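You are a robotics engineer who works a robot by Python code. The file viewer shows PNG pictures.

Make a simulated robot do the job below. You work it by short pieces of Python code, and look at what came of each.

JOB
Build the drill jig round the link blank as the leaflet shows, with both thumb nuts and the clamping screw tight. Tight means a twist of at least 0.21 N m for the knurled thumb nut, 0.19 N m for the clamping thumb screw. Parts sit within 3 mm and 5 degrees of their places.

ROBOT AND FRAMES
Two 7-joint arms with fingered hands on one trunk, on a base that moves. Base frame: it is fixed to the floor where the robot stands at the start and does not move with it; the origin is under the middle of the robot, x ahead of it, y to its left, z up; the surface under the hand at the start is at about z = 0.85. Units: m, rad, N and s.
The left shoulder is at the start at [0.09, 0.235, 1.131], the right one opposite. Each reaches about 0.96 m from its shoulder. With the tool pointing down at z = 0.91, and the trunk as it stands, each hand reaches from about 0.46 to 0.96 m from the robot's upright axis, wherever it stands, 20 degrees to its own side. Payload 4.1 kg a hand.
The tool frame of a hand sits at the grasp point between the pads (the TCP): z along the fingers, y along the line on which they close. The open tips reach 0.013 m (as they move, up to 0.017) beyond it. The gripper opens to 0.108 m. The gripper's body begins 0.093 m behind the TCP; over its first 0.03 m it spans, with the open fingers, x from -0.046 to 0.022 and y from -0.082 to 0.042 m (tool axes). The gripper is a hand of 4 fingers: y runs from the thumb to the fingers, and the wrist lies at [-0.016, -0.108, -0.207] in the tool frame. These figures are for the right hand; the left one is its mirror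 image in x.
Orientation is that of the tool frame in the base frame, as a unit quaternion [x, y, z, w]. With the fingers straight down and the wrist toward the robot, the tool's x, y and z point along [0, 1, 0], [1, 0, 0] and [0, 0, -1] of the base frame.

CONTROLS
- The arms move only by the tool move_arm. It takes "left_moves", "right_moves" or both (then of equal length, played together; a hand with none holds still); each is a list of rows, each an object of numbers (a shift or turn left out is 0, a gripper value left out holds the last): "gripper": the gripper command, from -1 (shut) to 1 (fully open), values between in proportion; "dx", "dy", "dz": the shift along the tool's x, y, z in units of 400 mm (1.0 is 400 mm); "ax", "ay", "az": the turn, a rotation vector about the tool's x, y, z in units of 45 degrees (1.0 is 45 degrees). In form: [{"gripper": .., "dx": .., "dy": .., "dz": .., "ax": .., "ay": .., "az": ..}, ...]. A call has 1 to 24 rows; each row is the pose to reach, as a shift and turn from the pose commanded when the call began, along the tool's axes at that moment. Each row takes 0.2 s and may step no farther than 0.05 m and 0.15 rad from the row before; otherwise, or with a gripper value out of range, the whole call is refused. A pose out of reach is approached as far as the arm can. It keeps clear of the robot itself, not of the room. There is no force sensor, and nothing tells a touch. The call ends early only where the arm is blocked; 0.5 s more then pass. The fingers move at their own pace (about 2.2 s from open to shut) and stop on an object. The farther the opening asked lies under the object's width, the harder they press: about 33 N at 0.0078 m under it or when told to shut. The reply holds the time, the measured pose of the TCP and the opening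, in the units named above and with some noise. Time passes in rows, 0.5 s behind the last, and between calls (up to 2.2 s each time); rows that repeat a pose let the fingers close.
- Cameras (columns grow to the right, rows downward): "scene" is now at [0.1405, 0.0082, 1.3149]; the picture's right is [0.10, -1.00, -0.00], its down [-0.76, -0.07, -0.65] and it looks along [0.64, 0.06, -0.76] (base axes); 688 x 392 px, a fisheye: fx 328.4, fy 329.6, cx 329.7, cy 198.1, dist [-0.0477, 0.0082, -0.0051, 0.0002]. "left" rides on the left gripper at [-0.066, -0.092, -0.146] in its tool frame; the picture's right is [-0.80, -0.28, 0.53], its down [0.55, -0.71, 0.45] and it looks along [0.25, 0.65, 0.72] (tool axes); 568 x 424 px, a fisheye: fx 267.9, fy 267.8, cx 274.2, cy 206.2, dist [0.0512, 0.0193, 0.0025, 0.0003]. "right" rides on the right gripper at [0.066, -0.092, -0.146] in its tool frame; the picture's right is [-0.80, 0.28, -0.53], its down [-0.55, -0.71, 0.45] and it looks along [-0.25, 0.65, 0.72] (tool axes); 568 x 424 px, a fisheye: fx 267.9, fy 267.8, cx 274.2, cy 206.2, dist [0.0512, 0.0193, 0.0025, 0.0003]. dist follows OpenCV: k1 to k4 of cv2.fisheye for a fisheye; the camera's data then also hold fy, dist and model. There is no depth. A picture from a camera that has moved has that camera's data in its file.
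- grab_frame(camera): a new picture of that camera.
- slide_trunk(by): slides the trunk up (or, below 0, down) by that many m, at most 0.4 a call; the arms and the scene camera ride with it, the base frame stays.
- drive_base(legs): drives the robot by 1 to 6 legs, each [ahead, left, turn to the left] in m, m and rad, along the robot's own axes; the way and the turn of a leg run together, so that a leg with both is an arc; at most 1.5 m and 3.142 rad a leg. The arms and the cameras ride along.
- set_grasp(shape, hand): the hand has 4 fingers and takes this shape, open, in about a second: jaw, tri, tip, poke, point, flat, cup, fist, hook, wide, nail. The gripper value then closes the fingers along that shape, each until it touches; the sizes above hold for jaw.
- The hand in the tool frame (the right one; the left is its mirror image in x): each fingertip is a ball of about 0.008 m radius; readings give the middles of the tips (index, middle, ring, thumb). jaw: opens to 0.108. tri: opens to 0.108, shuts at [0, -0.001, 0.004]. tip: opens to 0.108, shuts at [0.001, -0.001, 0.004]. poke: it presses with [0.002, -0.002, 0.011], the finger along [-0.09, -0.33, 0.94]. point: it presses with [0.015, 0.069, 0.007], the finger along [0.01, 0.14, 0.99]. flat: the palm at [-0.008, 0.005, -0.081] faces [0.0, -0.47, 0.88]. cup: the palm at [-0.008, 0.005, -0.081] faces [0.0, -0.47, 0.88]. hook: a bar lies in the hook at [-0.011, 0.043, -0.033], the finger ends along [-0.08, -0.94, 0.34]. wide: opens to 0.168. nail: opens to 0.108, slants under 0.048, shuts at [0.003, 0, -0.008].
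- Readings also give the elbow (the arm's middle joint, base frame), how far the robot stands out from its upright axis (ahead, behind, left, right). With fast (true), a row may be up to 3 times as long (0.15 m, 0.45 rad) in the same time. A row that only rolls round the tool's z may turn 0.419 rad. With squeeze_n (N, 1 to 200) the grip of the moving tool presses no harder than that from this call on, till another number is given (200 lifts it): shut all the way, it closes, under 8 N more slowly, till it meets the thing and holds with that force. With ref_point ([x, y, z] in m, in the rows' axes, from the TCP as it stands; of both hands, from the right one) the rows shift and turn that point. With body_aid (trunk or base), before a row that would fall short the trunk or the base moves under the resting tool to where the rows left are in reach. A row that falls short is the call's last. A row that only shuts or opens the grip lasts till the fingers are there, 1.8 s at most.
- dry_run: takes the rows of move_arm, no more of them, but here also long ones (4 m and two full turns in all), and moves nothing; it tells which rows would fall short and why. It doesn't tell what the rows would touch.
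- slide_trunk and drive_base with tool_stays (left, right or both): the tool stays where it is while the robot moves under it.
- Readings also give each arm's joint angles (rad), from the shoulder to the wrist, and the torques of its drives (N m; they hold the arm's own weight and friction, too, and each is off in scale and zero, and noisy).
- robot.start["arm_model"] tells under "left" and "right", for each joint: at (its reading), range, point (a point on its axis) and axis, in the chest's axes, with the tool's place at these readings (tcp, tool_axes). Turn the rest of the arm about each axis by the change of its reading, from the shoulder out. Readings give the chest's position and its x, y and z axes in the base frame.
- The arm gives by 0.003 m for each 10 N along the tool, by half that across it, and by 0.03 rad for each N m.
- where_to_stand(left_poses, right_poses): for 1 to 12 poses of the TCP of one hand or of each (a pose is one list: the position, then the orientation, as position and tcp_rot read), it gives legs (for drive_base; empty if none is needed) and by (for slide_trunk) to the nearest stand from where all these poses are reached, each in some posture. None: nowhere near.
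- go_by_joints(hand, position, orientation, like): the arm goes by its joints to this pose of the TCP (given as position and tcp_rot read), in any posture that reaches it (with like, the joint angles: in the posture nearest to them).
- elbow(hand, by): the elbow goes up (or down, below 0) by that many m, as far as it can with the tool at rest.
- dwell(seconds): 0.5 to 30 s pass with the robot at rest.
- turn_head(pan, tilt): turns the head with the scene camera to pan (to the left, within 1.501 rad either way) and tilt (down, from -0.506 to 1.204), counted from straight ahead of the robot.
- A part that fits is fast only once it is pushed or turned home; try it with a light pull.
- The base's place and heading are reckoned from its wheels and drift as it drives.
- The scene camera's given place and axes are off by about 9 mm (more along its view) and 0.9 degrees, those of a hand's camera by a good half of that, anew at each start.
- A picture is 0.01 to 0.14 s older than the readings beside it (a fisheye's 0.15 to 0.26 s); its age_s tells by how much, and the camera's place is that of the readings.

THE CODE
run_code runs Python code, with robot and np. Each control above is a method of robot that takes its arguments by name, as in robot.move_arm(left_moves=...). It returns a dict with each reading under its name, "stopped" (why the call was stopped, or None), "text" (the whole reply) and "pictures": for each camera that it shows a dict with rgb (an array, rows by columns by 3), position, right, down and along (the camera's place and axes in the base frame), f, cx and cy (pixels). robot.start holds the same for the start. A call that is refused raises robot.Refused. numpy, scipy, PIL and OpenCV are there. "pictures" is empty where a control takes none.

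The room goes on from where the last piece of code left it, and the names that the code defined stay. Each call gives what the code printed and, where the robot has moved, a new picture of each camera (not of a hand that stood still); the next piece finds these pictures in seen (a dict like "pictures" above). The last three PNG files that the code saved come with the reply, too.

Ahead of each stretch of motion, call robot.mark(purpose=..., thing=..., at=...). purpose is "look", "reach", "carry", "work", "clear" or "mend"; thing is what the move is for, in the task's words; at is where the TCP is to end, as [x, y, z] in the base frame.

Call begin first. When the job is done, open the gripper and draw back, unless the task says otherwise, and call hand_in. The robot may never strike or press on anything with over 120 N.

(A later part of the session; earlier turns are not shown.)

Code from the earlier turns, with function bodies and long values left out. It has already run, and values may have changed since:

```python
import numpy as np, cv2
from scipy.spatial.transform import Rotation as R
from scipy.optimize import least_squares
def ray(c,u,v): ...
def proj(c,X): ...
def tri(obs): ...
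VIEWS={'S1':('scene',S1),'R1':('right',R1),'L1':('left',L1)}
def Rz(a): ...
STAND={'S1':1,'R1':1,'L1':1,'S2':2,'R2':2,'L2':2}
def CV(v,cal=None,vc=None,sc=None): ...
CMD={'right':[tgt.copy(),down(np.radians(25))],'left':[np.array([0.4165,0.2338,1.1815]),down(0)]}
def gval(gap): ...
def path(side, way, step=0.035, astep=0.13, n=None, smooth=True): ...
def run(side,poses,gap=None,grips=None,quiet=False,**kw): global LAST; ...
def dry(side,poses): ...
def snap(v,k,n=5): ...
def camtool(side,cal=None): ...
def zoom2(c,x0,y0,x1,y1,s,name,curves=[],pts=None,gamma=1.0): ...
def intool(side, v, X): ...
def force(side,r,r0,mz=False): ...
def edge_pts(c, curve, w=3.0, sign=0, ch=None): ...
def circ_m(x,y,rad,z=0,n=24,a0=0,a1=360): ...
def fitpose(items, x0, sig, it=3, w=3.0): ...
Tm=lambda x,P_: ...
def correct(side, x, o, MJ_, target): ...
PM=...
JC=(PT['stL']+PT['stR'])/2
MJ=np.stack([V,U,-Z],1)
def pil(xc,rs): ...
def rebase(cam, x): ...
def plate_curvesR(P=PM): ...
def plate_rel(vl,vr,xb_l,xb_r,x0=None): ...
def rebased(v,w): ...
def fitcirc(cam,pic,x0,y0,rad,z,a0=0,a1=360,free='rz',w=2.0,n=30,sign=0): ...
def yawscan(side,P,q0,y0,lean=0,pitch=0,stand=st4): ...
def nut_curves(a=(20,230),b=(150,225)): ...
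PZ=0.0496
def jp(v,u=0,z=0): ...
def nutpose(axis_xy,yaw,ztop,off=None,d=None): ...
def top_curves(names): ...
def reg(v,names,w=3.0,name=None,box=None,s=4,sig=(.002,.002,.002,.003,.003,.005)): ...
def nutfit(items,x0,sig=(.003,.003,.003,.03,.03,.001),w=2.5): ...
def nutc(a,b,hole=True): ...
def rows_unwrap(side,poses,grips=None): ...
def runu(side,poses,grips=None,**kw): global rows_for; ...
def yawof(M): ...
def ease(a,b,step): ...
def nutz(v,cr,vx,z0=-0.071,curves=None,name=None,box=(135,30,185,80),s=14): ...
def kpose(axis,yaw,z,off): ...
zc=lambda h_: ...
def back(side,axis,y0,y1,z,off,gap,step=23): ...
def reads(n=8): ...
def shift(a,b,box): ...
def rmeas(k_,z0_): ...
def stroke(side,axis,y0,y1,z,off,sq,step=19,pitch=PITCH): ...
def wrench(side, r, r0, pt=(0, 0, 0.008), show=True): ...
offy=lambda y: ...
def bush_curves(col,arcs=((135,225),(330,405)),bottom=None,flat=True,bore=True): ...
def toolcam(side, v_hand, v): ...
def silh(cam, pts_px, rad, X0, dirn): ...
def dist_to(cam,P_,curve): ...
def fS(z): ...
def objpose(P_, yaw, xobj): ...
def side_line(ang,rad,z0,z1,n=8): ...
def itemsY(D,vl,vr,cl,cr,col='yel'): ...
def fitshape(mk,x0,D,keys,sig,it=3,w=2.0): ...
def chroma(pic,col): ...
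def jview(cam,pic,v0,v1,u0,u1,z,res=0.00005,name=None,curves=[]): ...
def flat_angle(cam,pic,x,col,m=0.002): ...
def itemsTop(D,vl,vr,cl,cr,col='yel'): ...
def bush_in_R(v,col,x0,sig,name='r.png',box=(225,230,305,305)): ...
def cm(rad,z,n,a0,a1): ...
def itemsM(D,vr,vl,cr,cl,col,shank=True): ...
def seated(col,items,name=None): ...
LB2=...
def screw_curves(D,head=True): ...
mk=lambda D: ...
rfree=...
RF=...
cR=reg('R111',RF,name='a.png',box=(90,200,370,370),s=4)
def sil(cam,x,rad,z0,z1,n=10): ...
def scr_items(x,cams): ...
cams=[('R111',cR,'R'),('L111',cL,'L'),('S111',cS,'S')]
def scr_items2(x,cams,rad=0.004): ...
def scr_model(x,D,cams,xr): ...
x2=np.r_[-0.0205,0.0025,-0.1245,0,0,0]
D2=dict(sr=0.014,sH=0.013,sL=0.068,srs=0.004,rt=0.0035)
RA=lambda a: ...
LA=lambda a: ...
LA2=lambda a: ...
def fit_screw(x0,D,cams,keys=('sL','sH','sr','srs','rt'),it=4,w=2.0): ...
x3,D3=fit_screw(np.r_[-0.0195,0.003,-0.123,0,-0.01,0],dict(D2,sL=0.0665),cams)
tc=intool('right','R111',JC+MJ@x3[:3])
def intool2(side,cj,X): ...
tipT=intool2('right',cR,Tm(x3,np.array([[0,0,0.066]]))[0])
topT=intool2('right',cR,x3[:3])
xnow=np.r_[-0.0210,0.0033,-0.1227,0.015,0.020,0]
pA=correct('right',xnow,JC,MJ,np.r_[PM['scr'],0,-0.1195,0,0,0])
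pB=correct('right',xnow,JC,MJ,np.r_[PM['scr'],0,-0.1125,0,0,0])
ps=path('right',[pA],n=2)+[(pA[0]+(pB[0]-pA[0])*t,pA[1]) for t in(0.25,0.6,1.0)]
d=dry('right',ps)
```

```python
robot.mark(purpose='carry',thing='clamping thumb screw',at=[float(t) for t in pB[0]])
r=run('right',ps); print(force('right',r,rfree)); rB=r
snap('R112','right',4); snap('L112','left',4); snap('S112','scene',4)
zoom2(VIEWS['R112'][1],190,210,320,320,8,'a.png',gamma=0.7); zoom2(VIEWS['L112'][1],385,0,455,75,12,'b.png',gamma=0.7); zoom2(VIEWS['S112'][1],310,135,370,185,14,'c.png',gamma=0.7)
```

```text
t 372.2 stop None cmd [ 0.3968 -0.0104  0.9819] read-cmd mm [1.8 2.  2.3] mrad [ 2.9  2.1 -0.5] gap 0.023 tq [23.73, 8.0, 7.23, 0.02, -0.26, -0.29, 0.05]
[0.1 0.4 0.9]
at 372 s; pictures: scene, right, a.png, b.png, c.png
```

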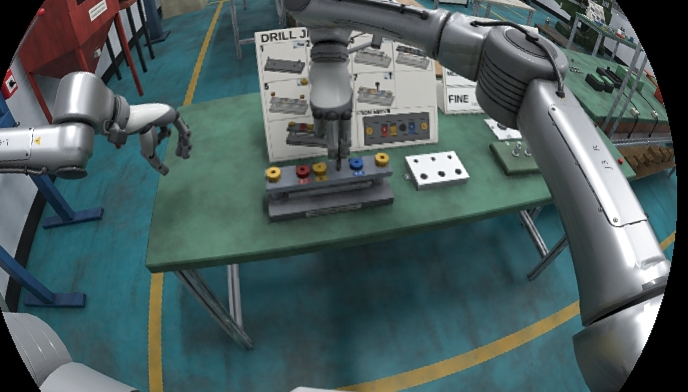

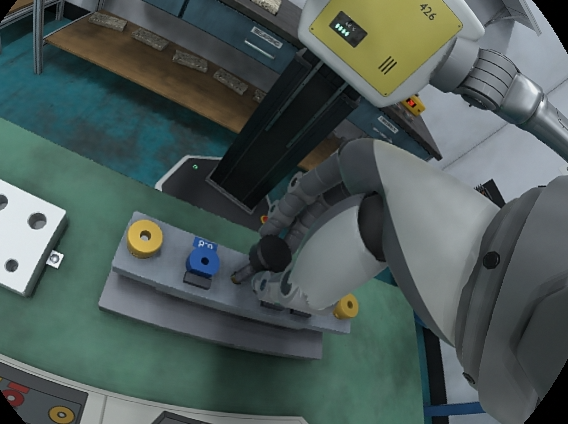

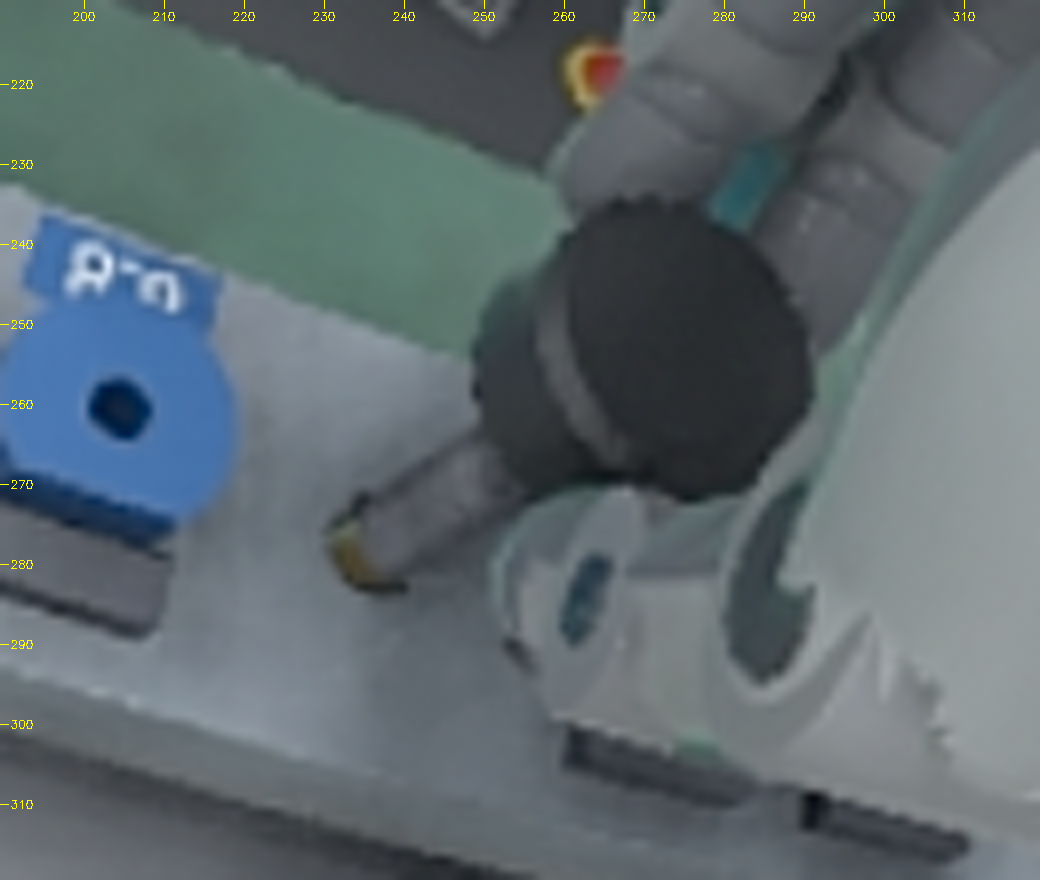

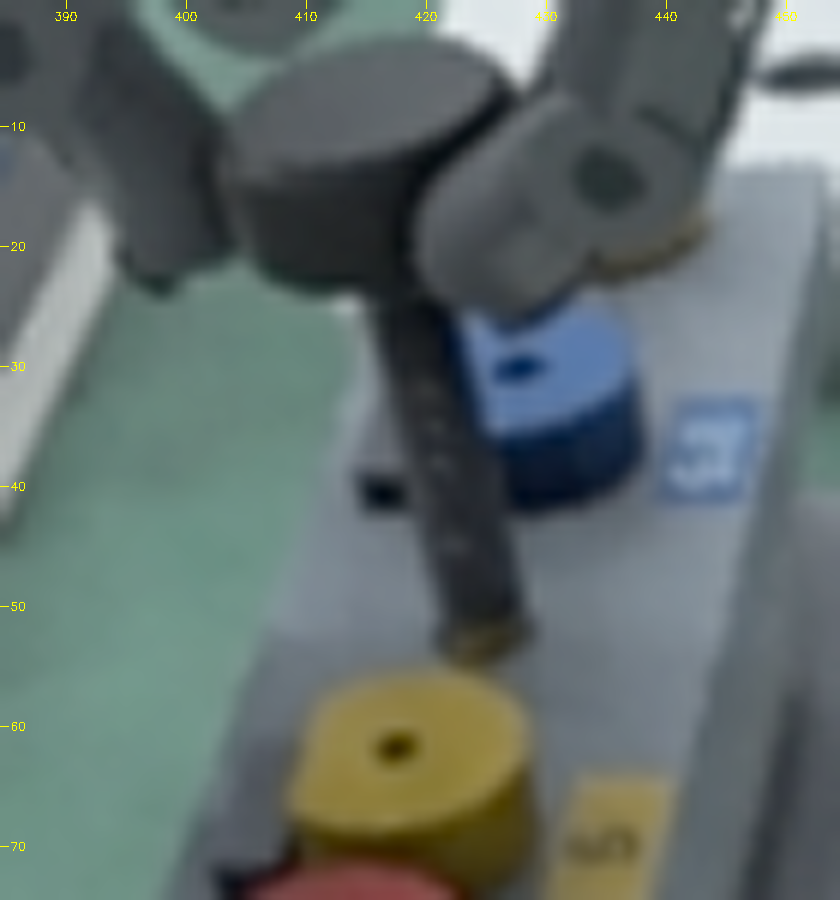

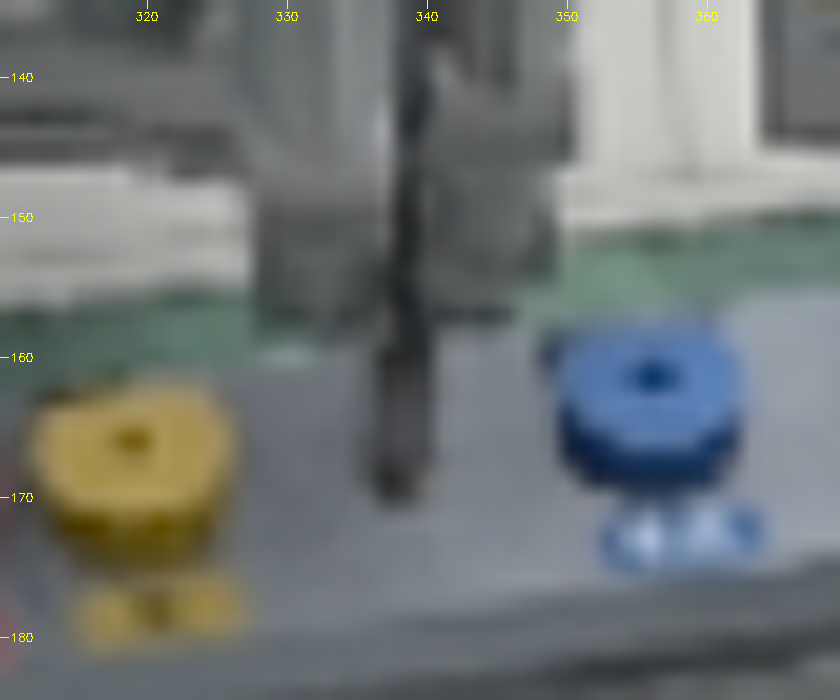

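```python
p,M=CMD['right']; zj=MJ[:,2]
ps=[(p+zj*d,M) for d in(0.0018,0.0036,0.005)]
robot.mark(purpose='carry',thing='clamping thumb screw',at=[float(t) for t in ps[-1][0]])
r=run('right',ps); print(force('right',r,rB)); rC=r
snap('R113','right',4); snap('L113','left',4)
zoom2(VIEWS['R113'][1],190,210,320,320,8,'a.png',gamma=0.7); zoom2(VIEWS['L113'][1],385,0,455,75,12,'b.png',gamma=0.7)
```

```text
t 373.3 stop None cmd [ 0.3968 -0.0104  0.9769] read-cmd mm [1.6 2.4 1.8] mrad [ 1.5  3.4 -0.5] gap 0.0237 tq [24.06, 7.56, 7.56, -0.66, -0.28, -0.16, 0.02]
[-0.8 -0.7 -0.7]
at 373 s; pictures: scene, right, a.png, b.png
```

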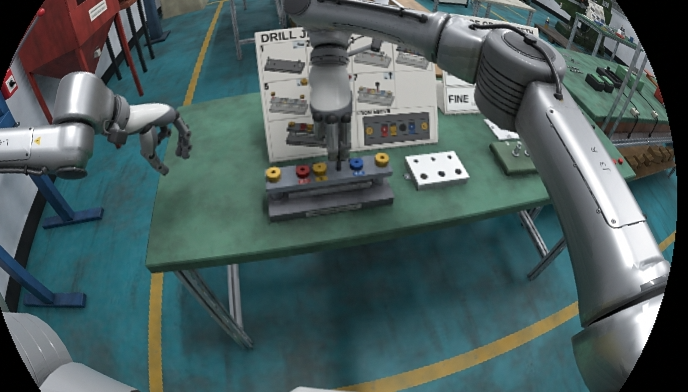

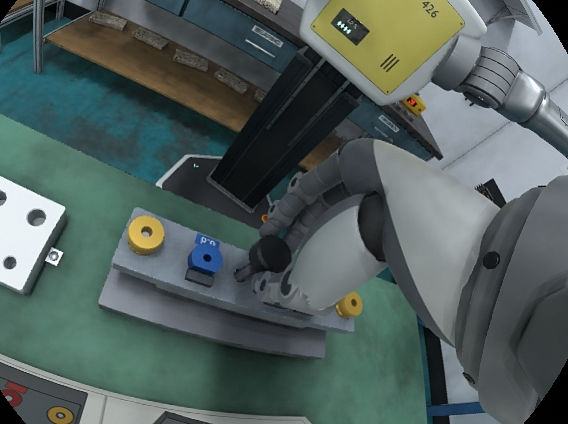

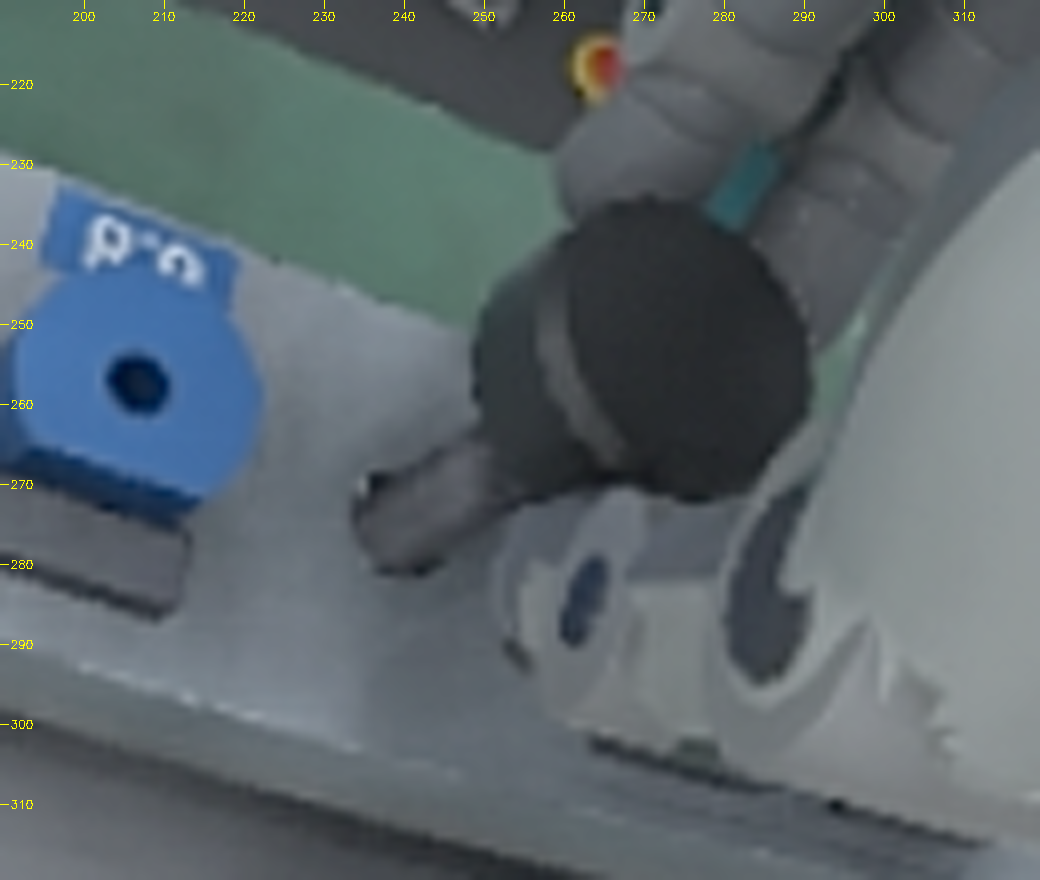

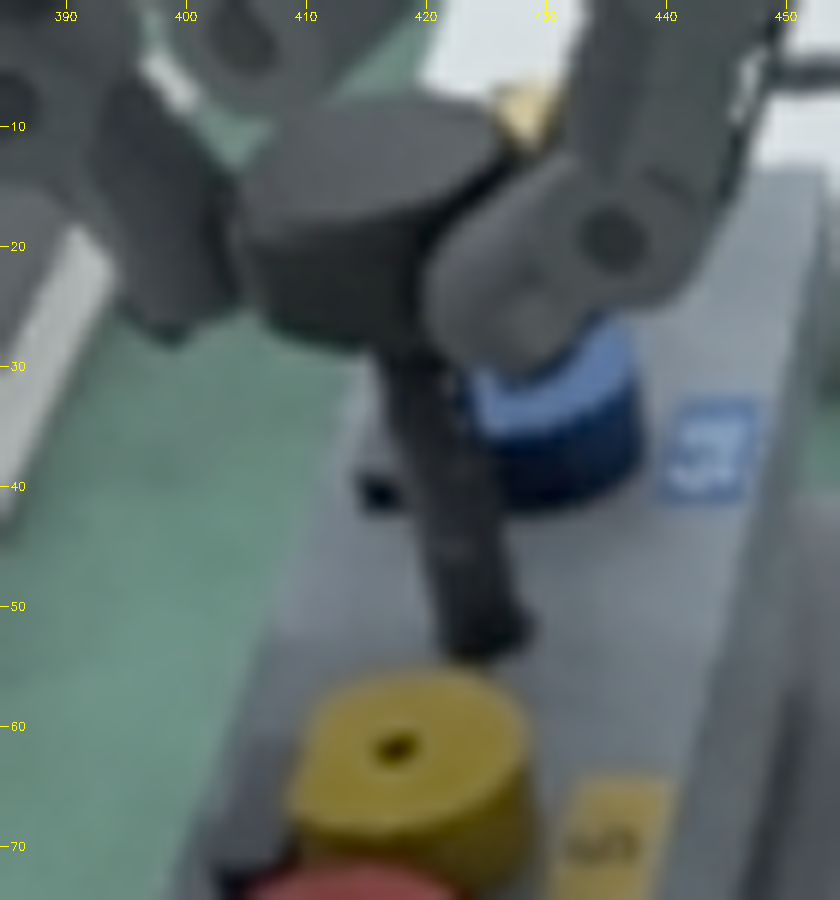

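```python
p,M=CMD['right']
ps=[(p+zj*d,M) for d in(0.0025,0.005,0.007)]
robot.mark(purpose='carry',thing='clamping thumb screw',at=[float(t) for t in ps[-1][0]])
r=run('right',ps); F=force('right',r,rB); print(F); rD=r
if abs(F[2])<2.5:
    p,M=CMD['right']; ps=[(p+zj*d,M) for d in(0.002,0.004,0.0055)]
    robot.mark(purpose='carry',thing='clamping thumb screw',at=[float(t) for t in ps[-1][0]])
    r=run('right',ps); F=force('right',r,rB); print(F); rD=r
snap('R114','right',4); snap('L114','left',4)
zoom2(VIEWS['R114'][1],190,210,320,320,8,'a.png',gamma=0.7); zoom2(VIEWS['L114'][1],385,0,455,75,12,'b.png',gamma=0.7)
```

```text
t 374.4 stop None cmd [ 0.3968 -0.0104  0.9699] read-cmd mm [0.7 0.3 0.4] mrad [ 1.5  3.4 -0.5] gap 0.0237 tq [24.62, 8.28, 7.55, 0.18, -0.28, -0.08, 0.02]
[-0.7 -1.  -0.9]
t 375.5 stop None cmd [ 0.3968 -0.0104  0.9644] read-cmd mm [0.5 0.7 1.2] mrad [ 4.3  3.6 -0.5] gap 0.0233 tq [23.48, 6.51, 7.12, 0.32, -0.11, -0.02, -0.07]
[ 0.4 -1.2  1.3]
at 375 s; pictures: scene, right, a.png, b.png
```

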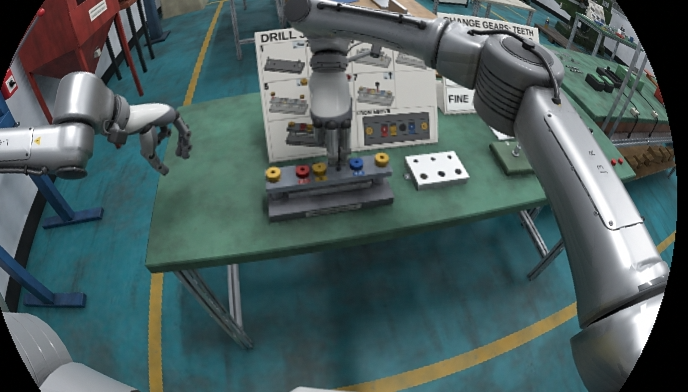

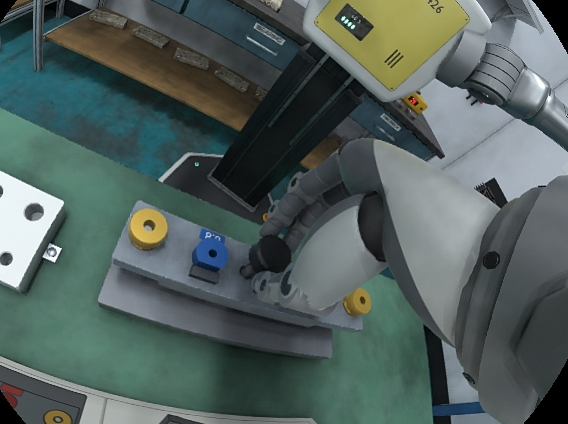

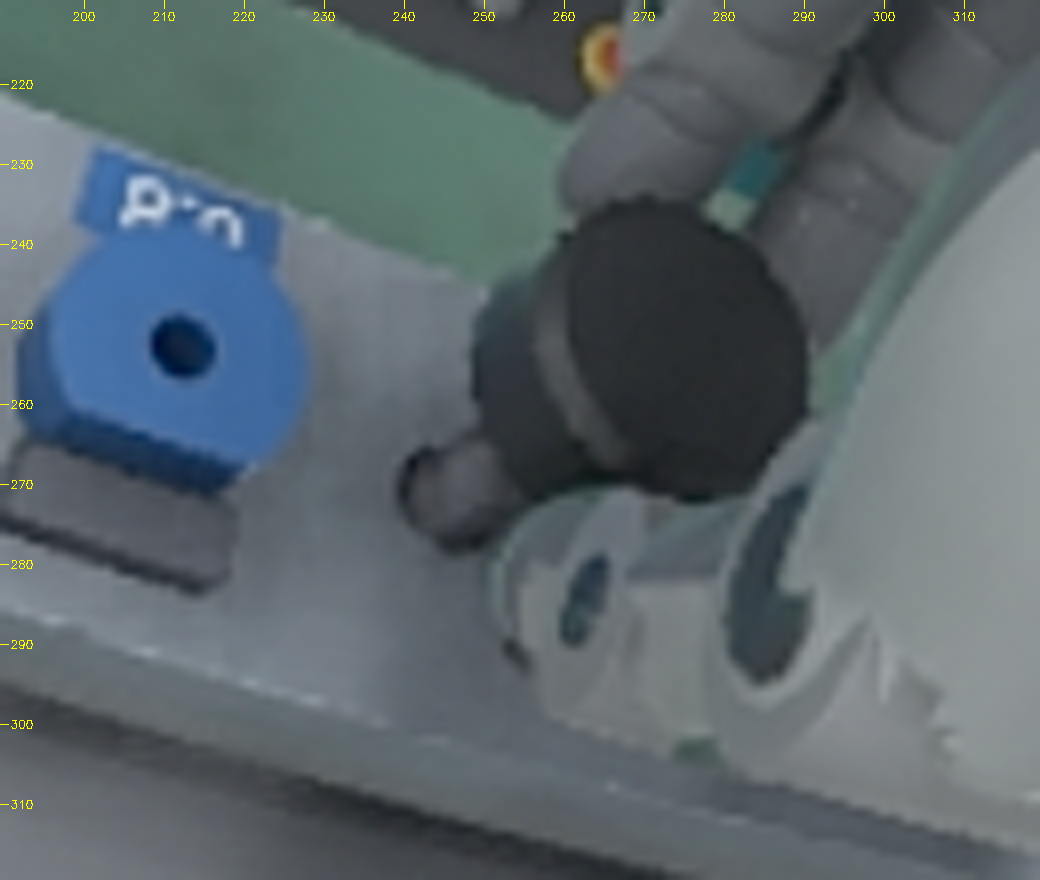

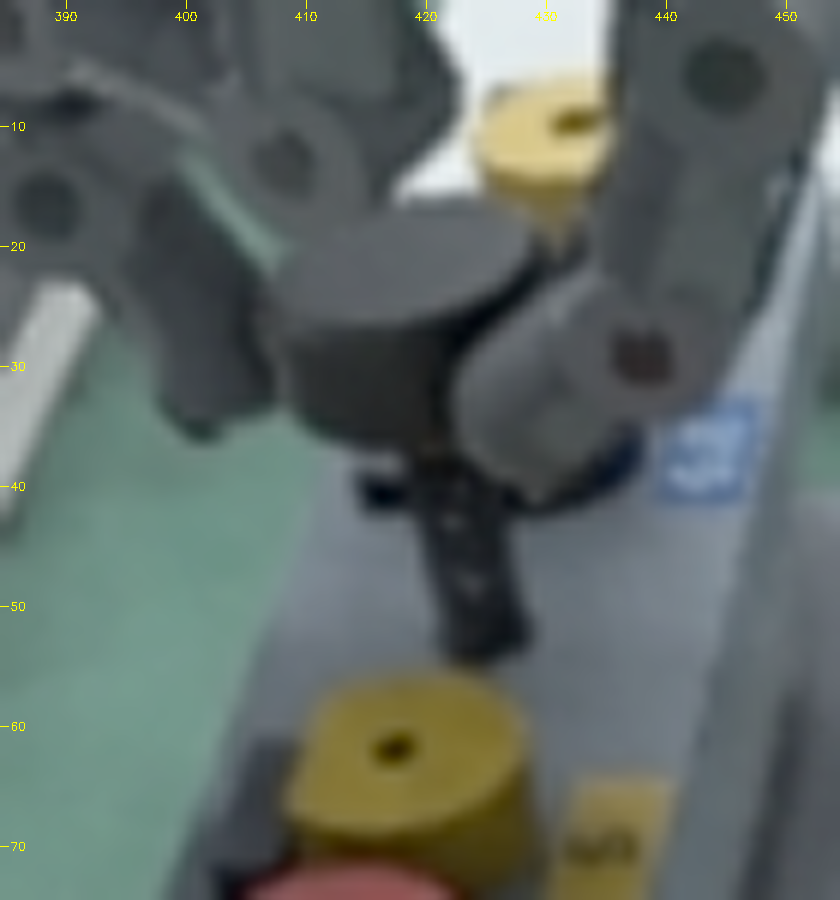

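```python
def head_fit(vR,vL,x0,name=True,RFe=None):
    cr=reg(vR,RFe or RF); cl=reg(vL,LB2)
    items=[]
    for v,cam,kind in[(vR,cr,'R'),(vL,cl,'L')]:
        s_,a=sil(cam,x0,0.004,0,1,2)
        cu=[circ_m(0,0,D3['sr'],0,24,a+100,a+240),circ_m(0,0,D3['sr'],D3['sH'],8,*RA(a))] if kind=='R' else [circ_m(0,0,D3['sr'],D3['sH'],8,*LA(a)),circ_m(0,0,D3['sr'],0,10,*LA2(a))]
        items.append((cam,VIEWS[v][1],cu))
    x,sd,rms=fitpose(items,x0,np.array([.003,.003,.005,.02,.02,.001]),w=2.5,it=4)
    print('head',np.round(x*1000,1),np.round(sd*1000,1),round(rms,2),'in tool',np.round(intool2('right',cr,x[:3])*1000,1))
    if name:
        for (cam,pic,cu),nm,box,s in zip(items,['a.png','b.png'],[(215,225,305,295),(390,0,450,65)],[12,14]):
            zoom2(pic,*box,s,nm,curves=[proj(cam,Tm(x,c_)) for c_ in cu],gamma=0.7)
    return x,cr,cl
xh,cr,cl=head_fit('R114','L114',np.r_[PM['scr'],0,-0.095,0,0,0],name=False)
p,M=CMD['right']; ps=[(p+zj*d,M) for d in(0.0015,0.003,0.004)]
robot.mark(purpose='carry',thing='clamping thumb screw',at=[float(t) for t in ps[-1][0]])
r=run('right',ps); F=force('right',r,rB); print(F); rE=r
snap('R115','right',4); snap('L115','left',4)
xh,cr,cl=head_fit('R115','L115',np.r_[PM['scr'],0,-0.092,0,0,0])
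```

```text
R114 reg [-1.7  0.  -1.3 22.6 -2.5 -1.4] 0.56
L114 reg [ 2.9 -1.  -1.7  0.8  3.3  0. ] 0.29
head [-19.7  -3.6 -94.4 109.7  42.8   0. ] [ 0.2  0.4  0.6 31.  42.9  1. ] 0.51 in tool [ 1.7  0.5 -1.5]
t 376.6 stop None cmd [ 0.3968 -0.0104  0.9604] read-cmd mm [-1.1  0.8  5.8] mrad [ 4.2  3.6 -1.9] gap 0.0244 tq [19.84, 5.34, 5.28, -0.19, -0.62, 0.6, -0.1]
[-1.  -1.2  8.7]
R115 reg [-0.1 -1.5 -1.2  4.1 -1.3 -0.6] 0.35
L115 reg [ 2.  -0.5 -0.9  0.7  1.9  0.9] 0.28
head [-19.4   0.1 -95.3   0.4   4.2  -0. ] [ 0.1  0.2  0.2 14.3 17.2  1. ] 0.26 in tool [ 1.9  2.2 -2.6]
at 377 s; pictures: scene, a.png, b.png
```

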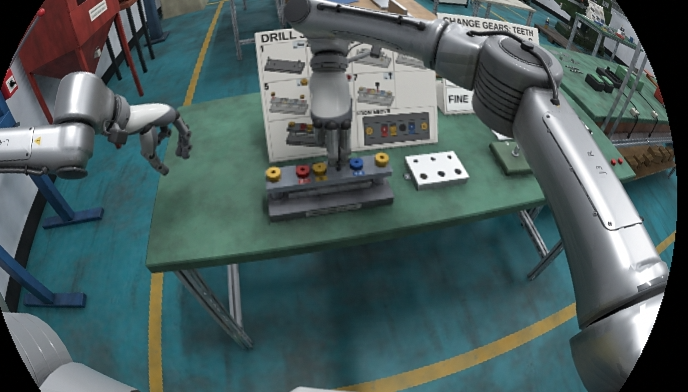

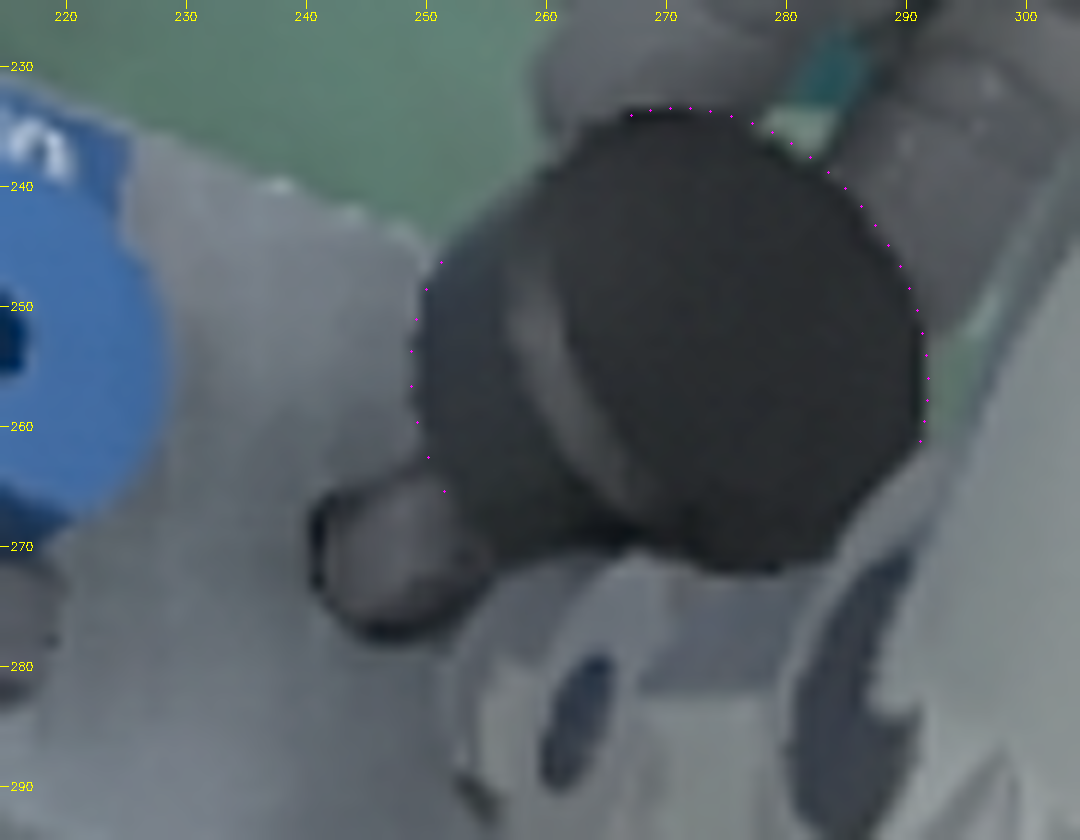

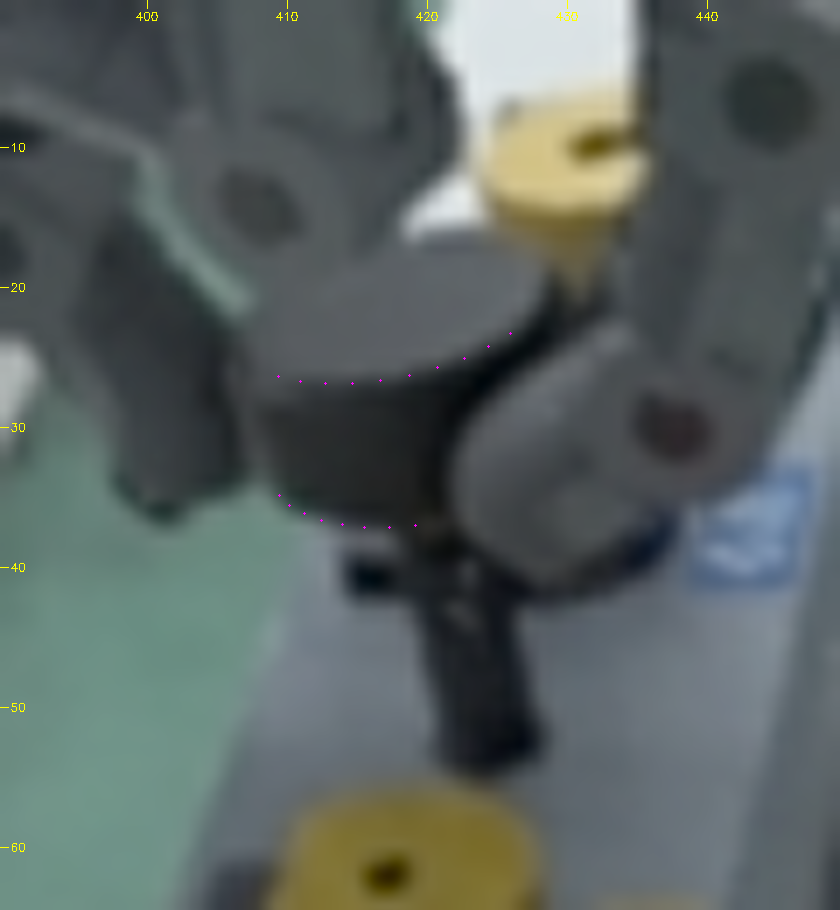

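```python
p,M=CMD['right']
offS=np.array([0.0016,0.0017,0.004]); axS=p+M@offS; print(axS,jp(PM['scr'],0,-0.09), yawof(M)%360)
y0=yawof(M)%360
def about(ax,p,M,deg,dz): 
    Q=Rz(np.radians(deg)); return (np.r_[ax[:2],0]+Q@(p-np.r_[ax[:2],0])+np.array([0,0,dz]),Q@M)
ys=ease(y0,-60,17); print(np.round(ys))
ps=[about(axS,p,M,y-y0,0.0012*min(1,(y0-y)/20)-0.00125*(y0-y)/360) for y in ys]
d=robot.dry_run(right_moves=rows_unwrap('right',ps)); print(d['text'])
print(robot.start['arm_model']['right'])
```

```text
[ 0.395  -0.0123  0.9566] [ 0.3984 -0.0117  0.7823] 184.94310283152205
[177. 160. 144. 128. 111.  95.  79.  62.  46.  30.  13.  -3. -19. -36. -52. -60.]
every row is in reach
right fingertips at the last pose, as now bent (base frame): [[0.412, -0.022, 0.959], [0.395, -0.03, 0.959], [0.365, -0.017, 1.033], [0.383, 0.007, 0.959]]
{'at': [1.33849, 1.27671, -0.55013, 2.04465, -1.72892, 1.77884, -2.14955], 'range': [[-1.15192, 2.96706], [-0.40143, 2.56563], [-2.56563, 2.56563], [0.03491, 2.51327], [-2.86234, 2.86234], [-2.00713, 2.00713], [-3.00197, 3.00197]], 'point': [[0.0656, -0.1656, 0.0006], [0.0867, -0.2343, 0.0166], [0.1492, -0.3296, 0.0309], [0.3145, -0.5364, 0.0835], [0.3702, -0.466, 0.1474], [0.394, -0.2464, 0.2241], [0.4274, -0.2464, 0.1804]], 'axis': [[-0.0012, -0.9553, 0.2955], [-0.2265, -0.2876, -0.9306], [0.5442, -0.8298, 0.124], [-0.5702, -0.2574, 0.7801], [0.2993, 0.8193, 0.4891], [-0.6656, 0.5465, -0.5082], [0.6071, 0.0005, -0.7946]], 'slides': [False, False, False, False, False, False, False], 'tcp': [0.5036, -0.2301, 0.0179], 'tool_axes': [[-0.0007, 1.0, 0.0], [1.0, 0.0007, 0.0066], [0.0066, 0.0, -1.0]]}
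at 377 s; pictures: scene
```

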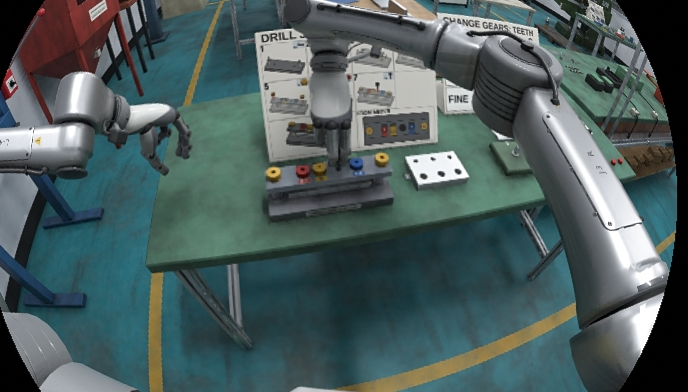

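```python
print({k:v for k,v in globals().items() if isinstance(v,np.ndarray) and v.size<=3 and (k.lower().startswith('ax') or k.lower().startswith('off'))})
print(jp(-0.1044,0,0.06),jp(0.1044,0,0.06))
for v,(k,c) in VIEWS.items():
    if k=='right' and STAND[v]==4 and 'cmd' in c:
        p_,M_=c['cmd']['right']; s=c['state']
        print(v,np.round(p_,4),round(yawof(M_)),np.round((np.array(s['right_position'])-p_)*1000,1))
```

```text
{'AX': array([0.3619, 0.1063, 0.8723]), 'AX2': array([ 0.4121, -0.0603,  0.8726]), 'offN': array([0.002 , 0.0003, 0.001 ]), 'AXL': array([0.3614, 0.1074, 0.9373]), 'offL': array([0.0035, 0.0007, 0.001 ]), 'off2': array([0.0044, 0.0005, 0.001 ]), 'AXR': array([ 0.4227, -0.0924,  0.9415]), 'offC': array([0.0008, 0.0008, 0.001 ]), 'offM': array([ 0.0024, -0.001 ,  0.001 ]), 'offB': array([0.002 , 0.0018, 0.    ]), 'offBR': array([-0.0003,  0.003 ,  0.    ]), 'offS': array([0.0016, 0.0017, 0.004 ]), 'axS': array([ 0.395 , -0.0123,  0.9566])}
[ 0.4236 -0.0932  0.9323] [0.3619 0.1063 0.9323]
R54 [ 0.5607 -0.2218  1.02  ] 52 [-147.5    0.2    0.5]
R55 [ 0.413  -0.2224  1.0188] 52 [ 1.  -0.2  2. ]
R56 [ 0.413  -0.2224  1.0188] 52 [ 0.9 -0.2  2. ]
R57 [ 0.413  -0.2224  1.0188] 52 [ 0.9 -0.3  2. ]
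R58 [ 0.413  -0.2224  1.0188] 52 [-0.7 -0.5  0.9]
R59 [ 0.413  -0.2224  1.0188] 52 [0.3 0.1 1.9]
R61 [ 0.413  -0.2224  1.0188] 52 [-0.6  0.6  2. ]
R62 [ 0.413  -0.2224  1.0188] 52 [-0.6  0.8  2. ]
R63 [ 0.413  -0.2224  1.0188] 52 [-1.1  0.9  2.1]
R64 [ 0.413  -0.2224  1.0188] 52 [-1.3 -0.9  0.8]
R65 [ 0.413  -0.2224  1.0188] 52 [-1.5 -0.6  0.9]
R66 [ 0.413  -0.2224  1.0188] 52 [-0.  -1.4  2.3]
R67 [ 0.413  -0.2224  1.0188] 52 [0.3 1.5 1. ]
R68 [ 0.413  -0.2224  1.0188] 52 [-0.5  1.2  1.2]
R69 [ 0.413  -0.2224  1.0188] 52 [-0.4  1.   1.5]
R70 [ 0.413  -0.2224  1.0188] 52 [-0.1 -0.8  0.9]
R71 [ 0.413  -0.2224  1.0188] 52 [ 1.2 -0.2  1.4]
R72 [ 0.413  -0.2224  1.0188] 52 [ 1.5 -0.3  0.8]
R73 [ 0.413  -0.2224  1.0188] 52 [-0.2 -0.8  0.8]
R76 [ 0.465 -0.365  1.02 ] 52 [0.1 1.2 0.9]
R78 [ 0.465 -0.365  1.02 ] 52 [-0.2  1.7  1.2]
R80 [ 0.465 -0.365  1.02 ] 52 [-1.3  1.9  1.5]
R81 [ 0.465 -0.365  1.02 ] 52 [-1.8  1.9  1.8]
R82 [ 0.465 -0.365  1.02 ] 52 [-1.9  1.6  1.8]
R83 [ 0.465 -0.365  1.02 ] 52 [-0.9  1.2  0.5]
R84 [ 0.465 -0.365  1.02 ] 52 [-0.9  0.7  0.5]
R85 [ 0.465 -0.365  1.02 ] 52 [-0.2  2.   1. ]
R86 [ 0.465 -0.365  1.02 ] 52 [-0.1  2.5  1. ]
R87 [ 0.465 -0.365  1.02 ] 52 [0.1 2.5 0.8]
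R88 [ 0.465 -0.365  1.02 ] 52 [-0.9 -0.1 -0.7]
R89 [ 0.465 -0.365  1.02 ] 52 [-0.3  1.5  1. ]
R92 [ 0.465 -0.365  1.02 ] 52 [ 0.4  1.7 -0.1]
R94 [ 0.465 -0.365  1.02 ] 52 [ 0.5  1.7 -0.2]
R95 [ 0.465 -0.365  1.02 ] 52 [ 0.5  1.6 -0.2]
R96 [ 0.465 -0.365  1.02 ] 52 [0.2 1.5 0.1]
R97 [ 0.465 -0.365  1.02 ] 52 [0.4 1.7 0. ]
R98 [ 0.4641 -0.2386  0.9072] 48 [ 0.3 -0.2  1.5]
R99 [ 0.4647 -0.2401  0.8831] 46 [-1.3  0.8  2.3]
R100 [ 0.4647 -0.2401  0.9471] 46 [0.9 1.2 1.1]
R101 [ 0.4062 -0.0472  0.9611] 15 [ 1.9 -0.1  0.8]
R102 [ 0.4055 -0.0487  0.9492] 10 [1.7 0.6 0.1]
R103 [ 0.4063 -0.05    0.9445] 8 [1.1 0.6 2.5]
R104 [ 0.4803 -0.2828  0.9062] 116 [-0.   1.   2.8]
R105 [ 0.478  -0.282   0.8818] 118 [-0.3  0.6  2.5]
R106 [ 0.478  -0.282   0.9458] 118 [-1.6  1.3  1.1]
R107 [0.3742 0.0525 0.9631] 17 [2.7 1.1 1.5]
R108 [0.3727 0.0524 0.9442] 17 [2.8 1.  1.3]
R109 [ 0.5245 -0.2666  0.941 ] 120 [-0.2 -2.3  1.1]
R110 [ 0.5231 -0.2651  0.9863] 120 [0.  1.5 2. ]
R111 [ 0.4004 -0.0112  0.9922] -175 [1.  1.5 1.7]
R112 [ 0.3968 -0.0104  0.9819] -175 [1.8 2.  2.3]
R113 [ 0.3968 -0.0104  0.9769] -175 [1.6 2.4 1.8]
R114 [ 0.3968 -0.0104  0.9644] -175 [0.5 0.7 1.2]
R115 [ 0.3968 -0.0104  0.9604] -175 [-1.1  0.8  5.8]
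at 377 s; pictures: none, as the robot has not moved
```

```python
BL,e1=tri([(CV('L111'),331,154),(CV('S111'),270,162)]); TL,e2=tri([(CV('L111'),156.5,35.5),(CV('S111'),256,31.5)]); print(BL,e1,TL,e2)
cs=CV('S111'); d_=ray(cs,439,140); BRt=cs['position']+d_*(BL[2]-cs['position'][2])/d_[2]; print(BRt)
nL=np.cross(BRt-BL,TL-BL); nL/=np.linalg.norm(nL); nL*=np.sign(-nL[0]); print(nL)
pts={'cam':[0.066,-0.092,-0.146],'wrist':[-0.016,-0.108,-0.207],'body1':[-0.046,-0.082,-0.093],'body2':[0.022,-0.082,-0.093],'knuck':[-0.051,0.078,-0.06],'thumb':[0,-0.07,-0.03]}
for y in(200,185,170,150,130,110,90,17,-60):
    p_,M_=kpose(axS,y,0.957,offS); print(y,{k:round(float((p_+M_@np.array(v)-BL)@nL)*1000) for k,v in pts.items()})
```

```text
[0.4735 0.1506 0.8501] [array([-0.4, -0.4]), array([-0.1,  0.3])] [0.6254 0.1926 1.1084] [array([-1.5, -0.3]), array([0.5, 0.7])]
[ 0.6052 -0.2563  0.8501]
[-0.8124 -0.2629  0.5205]
200 {'cam': 158, 'wrist': 179, 'body1': 143, 'body2': 141, 'knuck': 262, 'thumb': 119}
185 {'cam': 175, 'wrist': 177, 'body1': 134, 'body2': 147, 'knuck': 249, 'thumb': 120}
170 {'cam': 195, 'wrist': 182, 'body1': 131, 'body2': 158, 'knuck': 232, 'thumb': 125}
150 {'cam': 228, 'wrist': 198, 'body1': 135, 'body2': 178, 'knuck': 206, 'thumb': 138}
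130 {'cam': 261, 'wrist': 223, 'body1': 148, 'body2': 202, 'knuck': 178, 'thumb': 156}
110 {'cam': 292, 'wrist': 254, 'body1': 170, 'body2': 228, 'knuck': 153, 'thumb': 176}
90 {'cam': 317, 'wrist': 287, 'body1': 196, 'body2': 251, 'knuck': 133, 'thumb': 197}
17 {'cam': 319, 'wrist': 366, 'body1': 285, 'body2': 284, 'knuck': 131, 'thumb': 241}
-60 {'cam': 203, 'wrist': 306, 'body1': 267, 'body2': 211, 'knuck': 226, 'thumb': 194}
at 377 s; pictures: none, as the robot has not moved
```

```python
p,M=CMD['right']; y0=yawof(M)%360
ys=ease(y0,-60,17)
ps=[]
for y in ys:
    q_,M_=about(axS,p,M,y-y0,0.0012*min(1,(y0-y)/20)-0.00125*(y0-y)/360)
    q_[0]+=0.001*min(1,(y0-y)/160); ps.append((q_,M_))
robot.mark(purpose='work',thing='clamping thumb screw',at=[float(t) for t in ps[-1][0]])
try: r=runu('right',ps)
except robot.Refused as e:
    print('refused',e); r=runu('right',ps,fast=True)
rS1=r; print(r['right_joint angles'])
snap('R116','right',4); snap('L116','left',4); snap('S116','scene',3)
zoom2(VIEWS['L116'][1],370,0,470,90,9,'b.png',gamma=0.7); zoom2(VIEWS['R116'][1],200,190,340,330,7,'a.png',gamma=0.7)
```

```text
t 380.7 stop None cmd [ 0.3936 -0.0115  0.9608] read-cmd mm [ 0.9 -0.8  3.3] mrad [-1.4 -5.6 -5.8] gap 0.025 tq [18.52, 7.63, 7.5, -1.88, -1.21, 0.13, 0.05]
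[1.862, 0.374, -1.723, 1.812, 1.527, -1.738, 2.815]
at 381 s; pictures: scene, right, b.png, a.png
```

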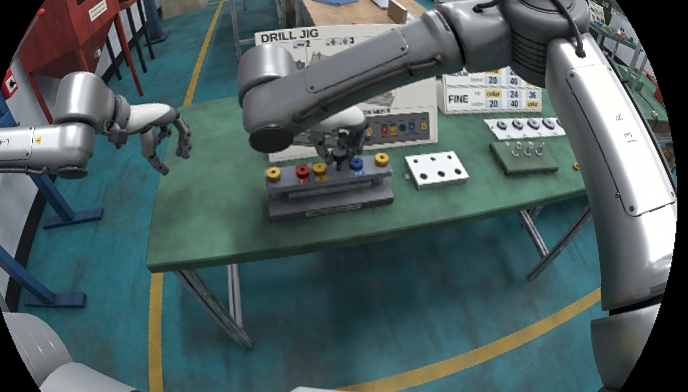

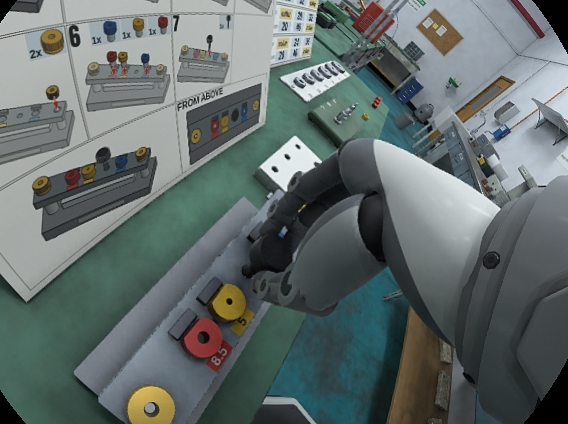

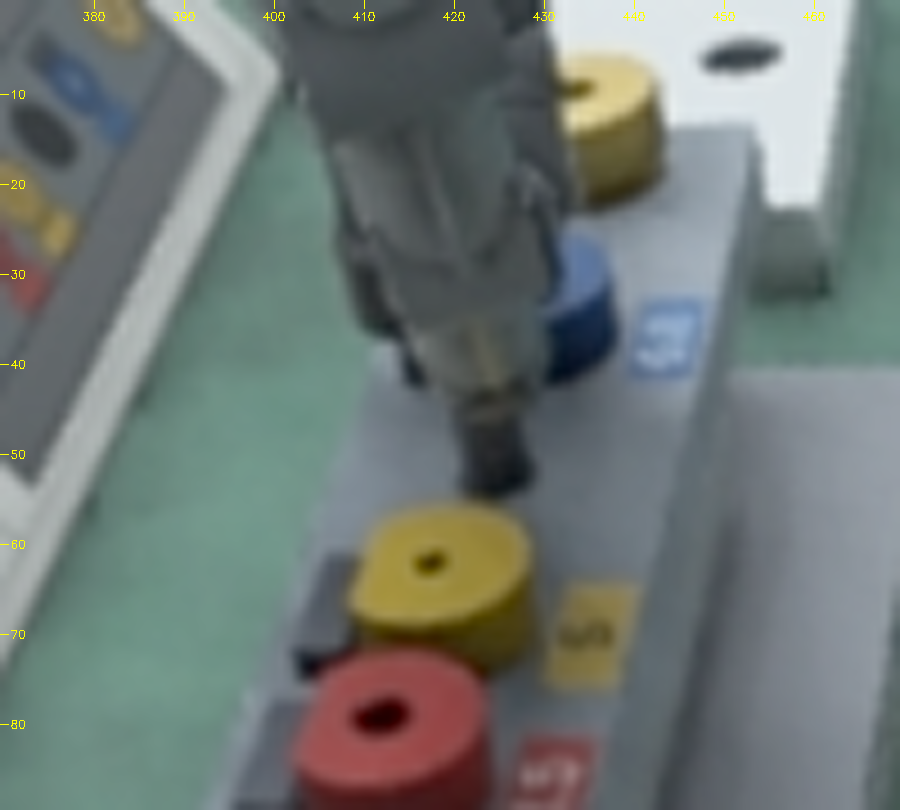

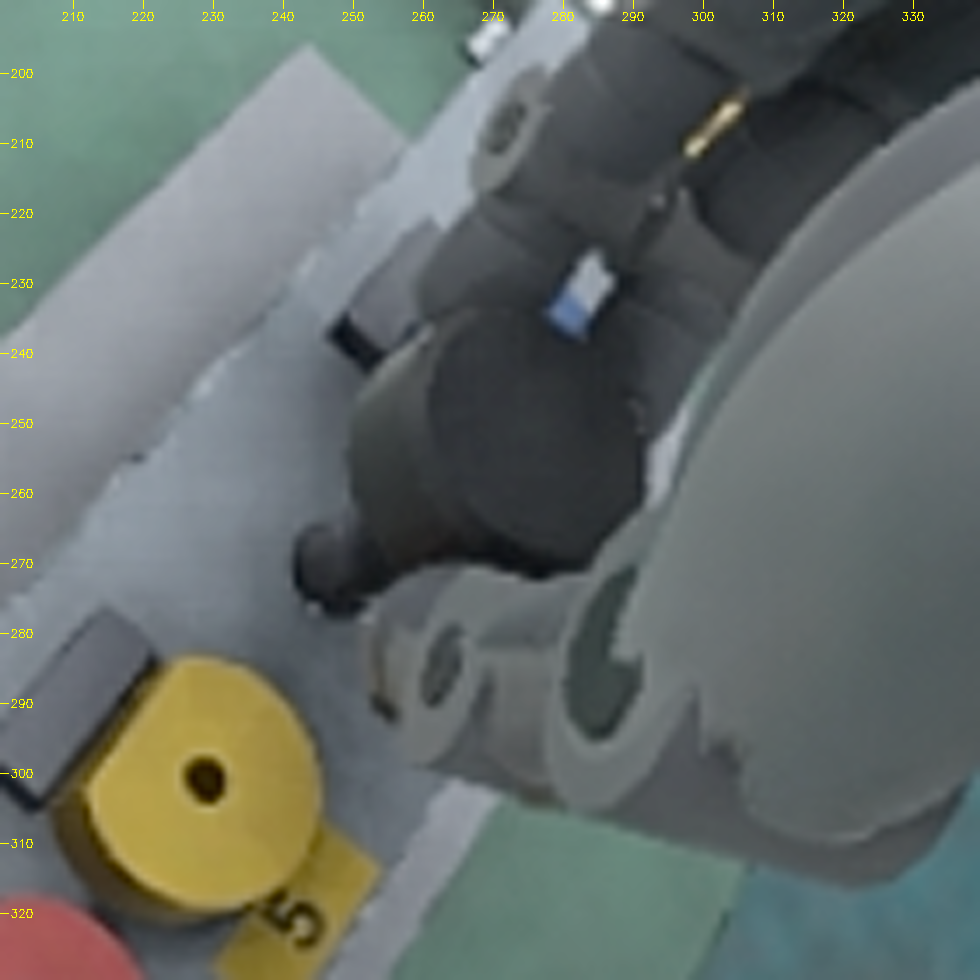

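```python
offW=np.array([0.0010,0.0016,0.0])
def axW(y): return np.array([0.395+0.001*np.clip((185-y)/160,0,1),-0.0123,0])
def kp(y,z): return kpose(axW(y),y,z,offW)
def back2(y0,y1,z,gap=0.040,step=22,first=6):
    p,M=CMD['right']; n=int(np.ceil((y1-y0-first-8)/step)); ys=np.r_[np.linspace(y0+first,y1-8,n+1),y1]
    ps=[(p.copy(),M.copy())]+[kp(y,z) for y in ys]
    return runu('right',ps,grips=[gval(gap)]*len(ps))
zW=0.9632
d=robot.dry_run(right_moves=rows_unwrap('right',[kp(y,zW) for y in np.linspace(-54,190,13)])); print(d['text'])
robot.mark(purpose='work',thing='clamping thumb screw',at=[float(t) for t in kp(185,zW)[0]])
r=back2(-60,185,zW); print(r['right_joint angles']); r185=r
snap('R117','right',4); snap('L117','left',4)
xh,cr,cl=head_fit('R117','L117',np.r_[PM['scr'],0,-0.0945,0,0,0])
```

```text
every row is in reach
right fingertips at the last pose, as now bent (base frame): [[0.381, -0.023, 0.961], [0.379, -0.004, 0.961], [0.397, 0.018, 1.036], [0.417, -0.005, 0.963]]
t 385.7 stop None cmd [ 0.3965 -0.0112  0.9632] read-cmd mm [1.5 0.7 1.5] mrad [ 5.5  3.1 -6.6] gap 0.0425 tq [24.06, 7.15, 7.0, -0.08, -0.42, -0.14, 0.06]
[1.621, 0.344, -1.335, 1.14, 2.225, -1.852, -2.035]
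R117 reg [  0.2  -1.4  -2.1   7.3   5.  -13.2] 0.51
L117 reg [ 1.2 -1.1 -0.6  1.7  2.8  1.5] 0.31
head [-18.   -0.3 -95.2  -2.4  11.1   0. ] [ 0.2  0.2  0.3 15.8 20.5  1. ] 0.5 in tool [-2.8  2.9 -4.3]
at 386 s; pictures: scene, right, a.png, b.png
```

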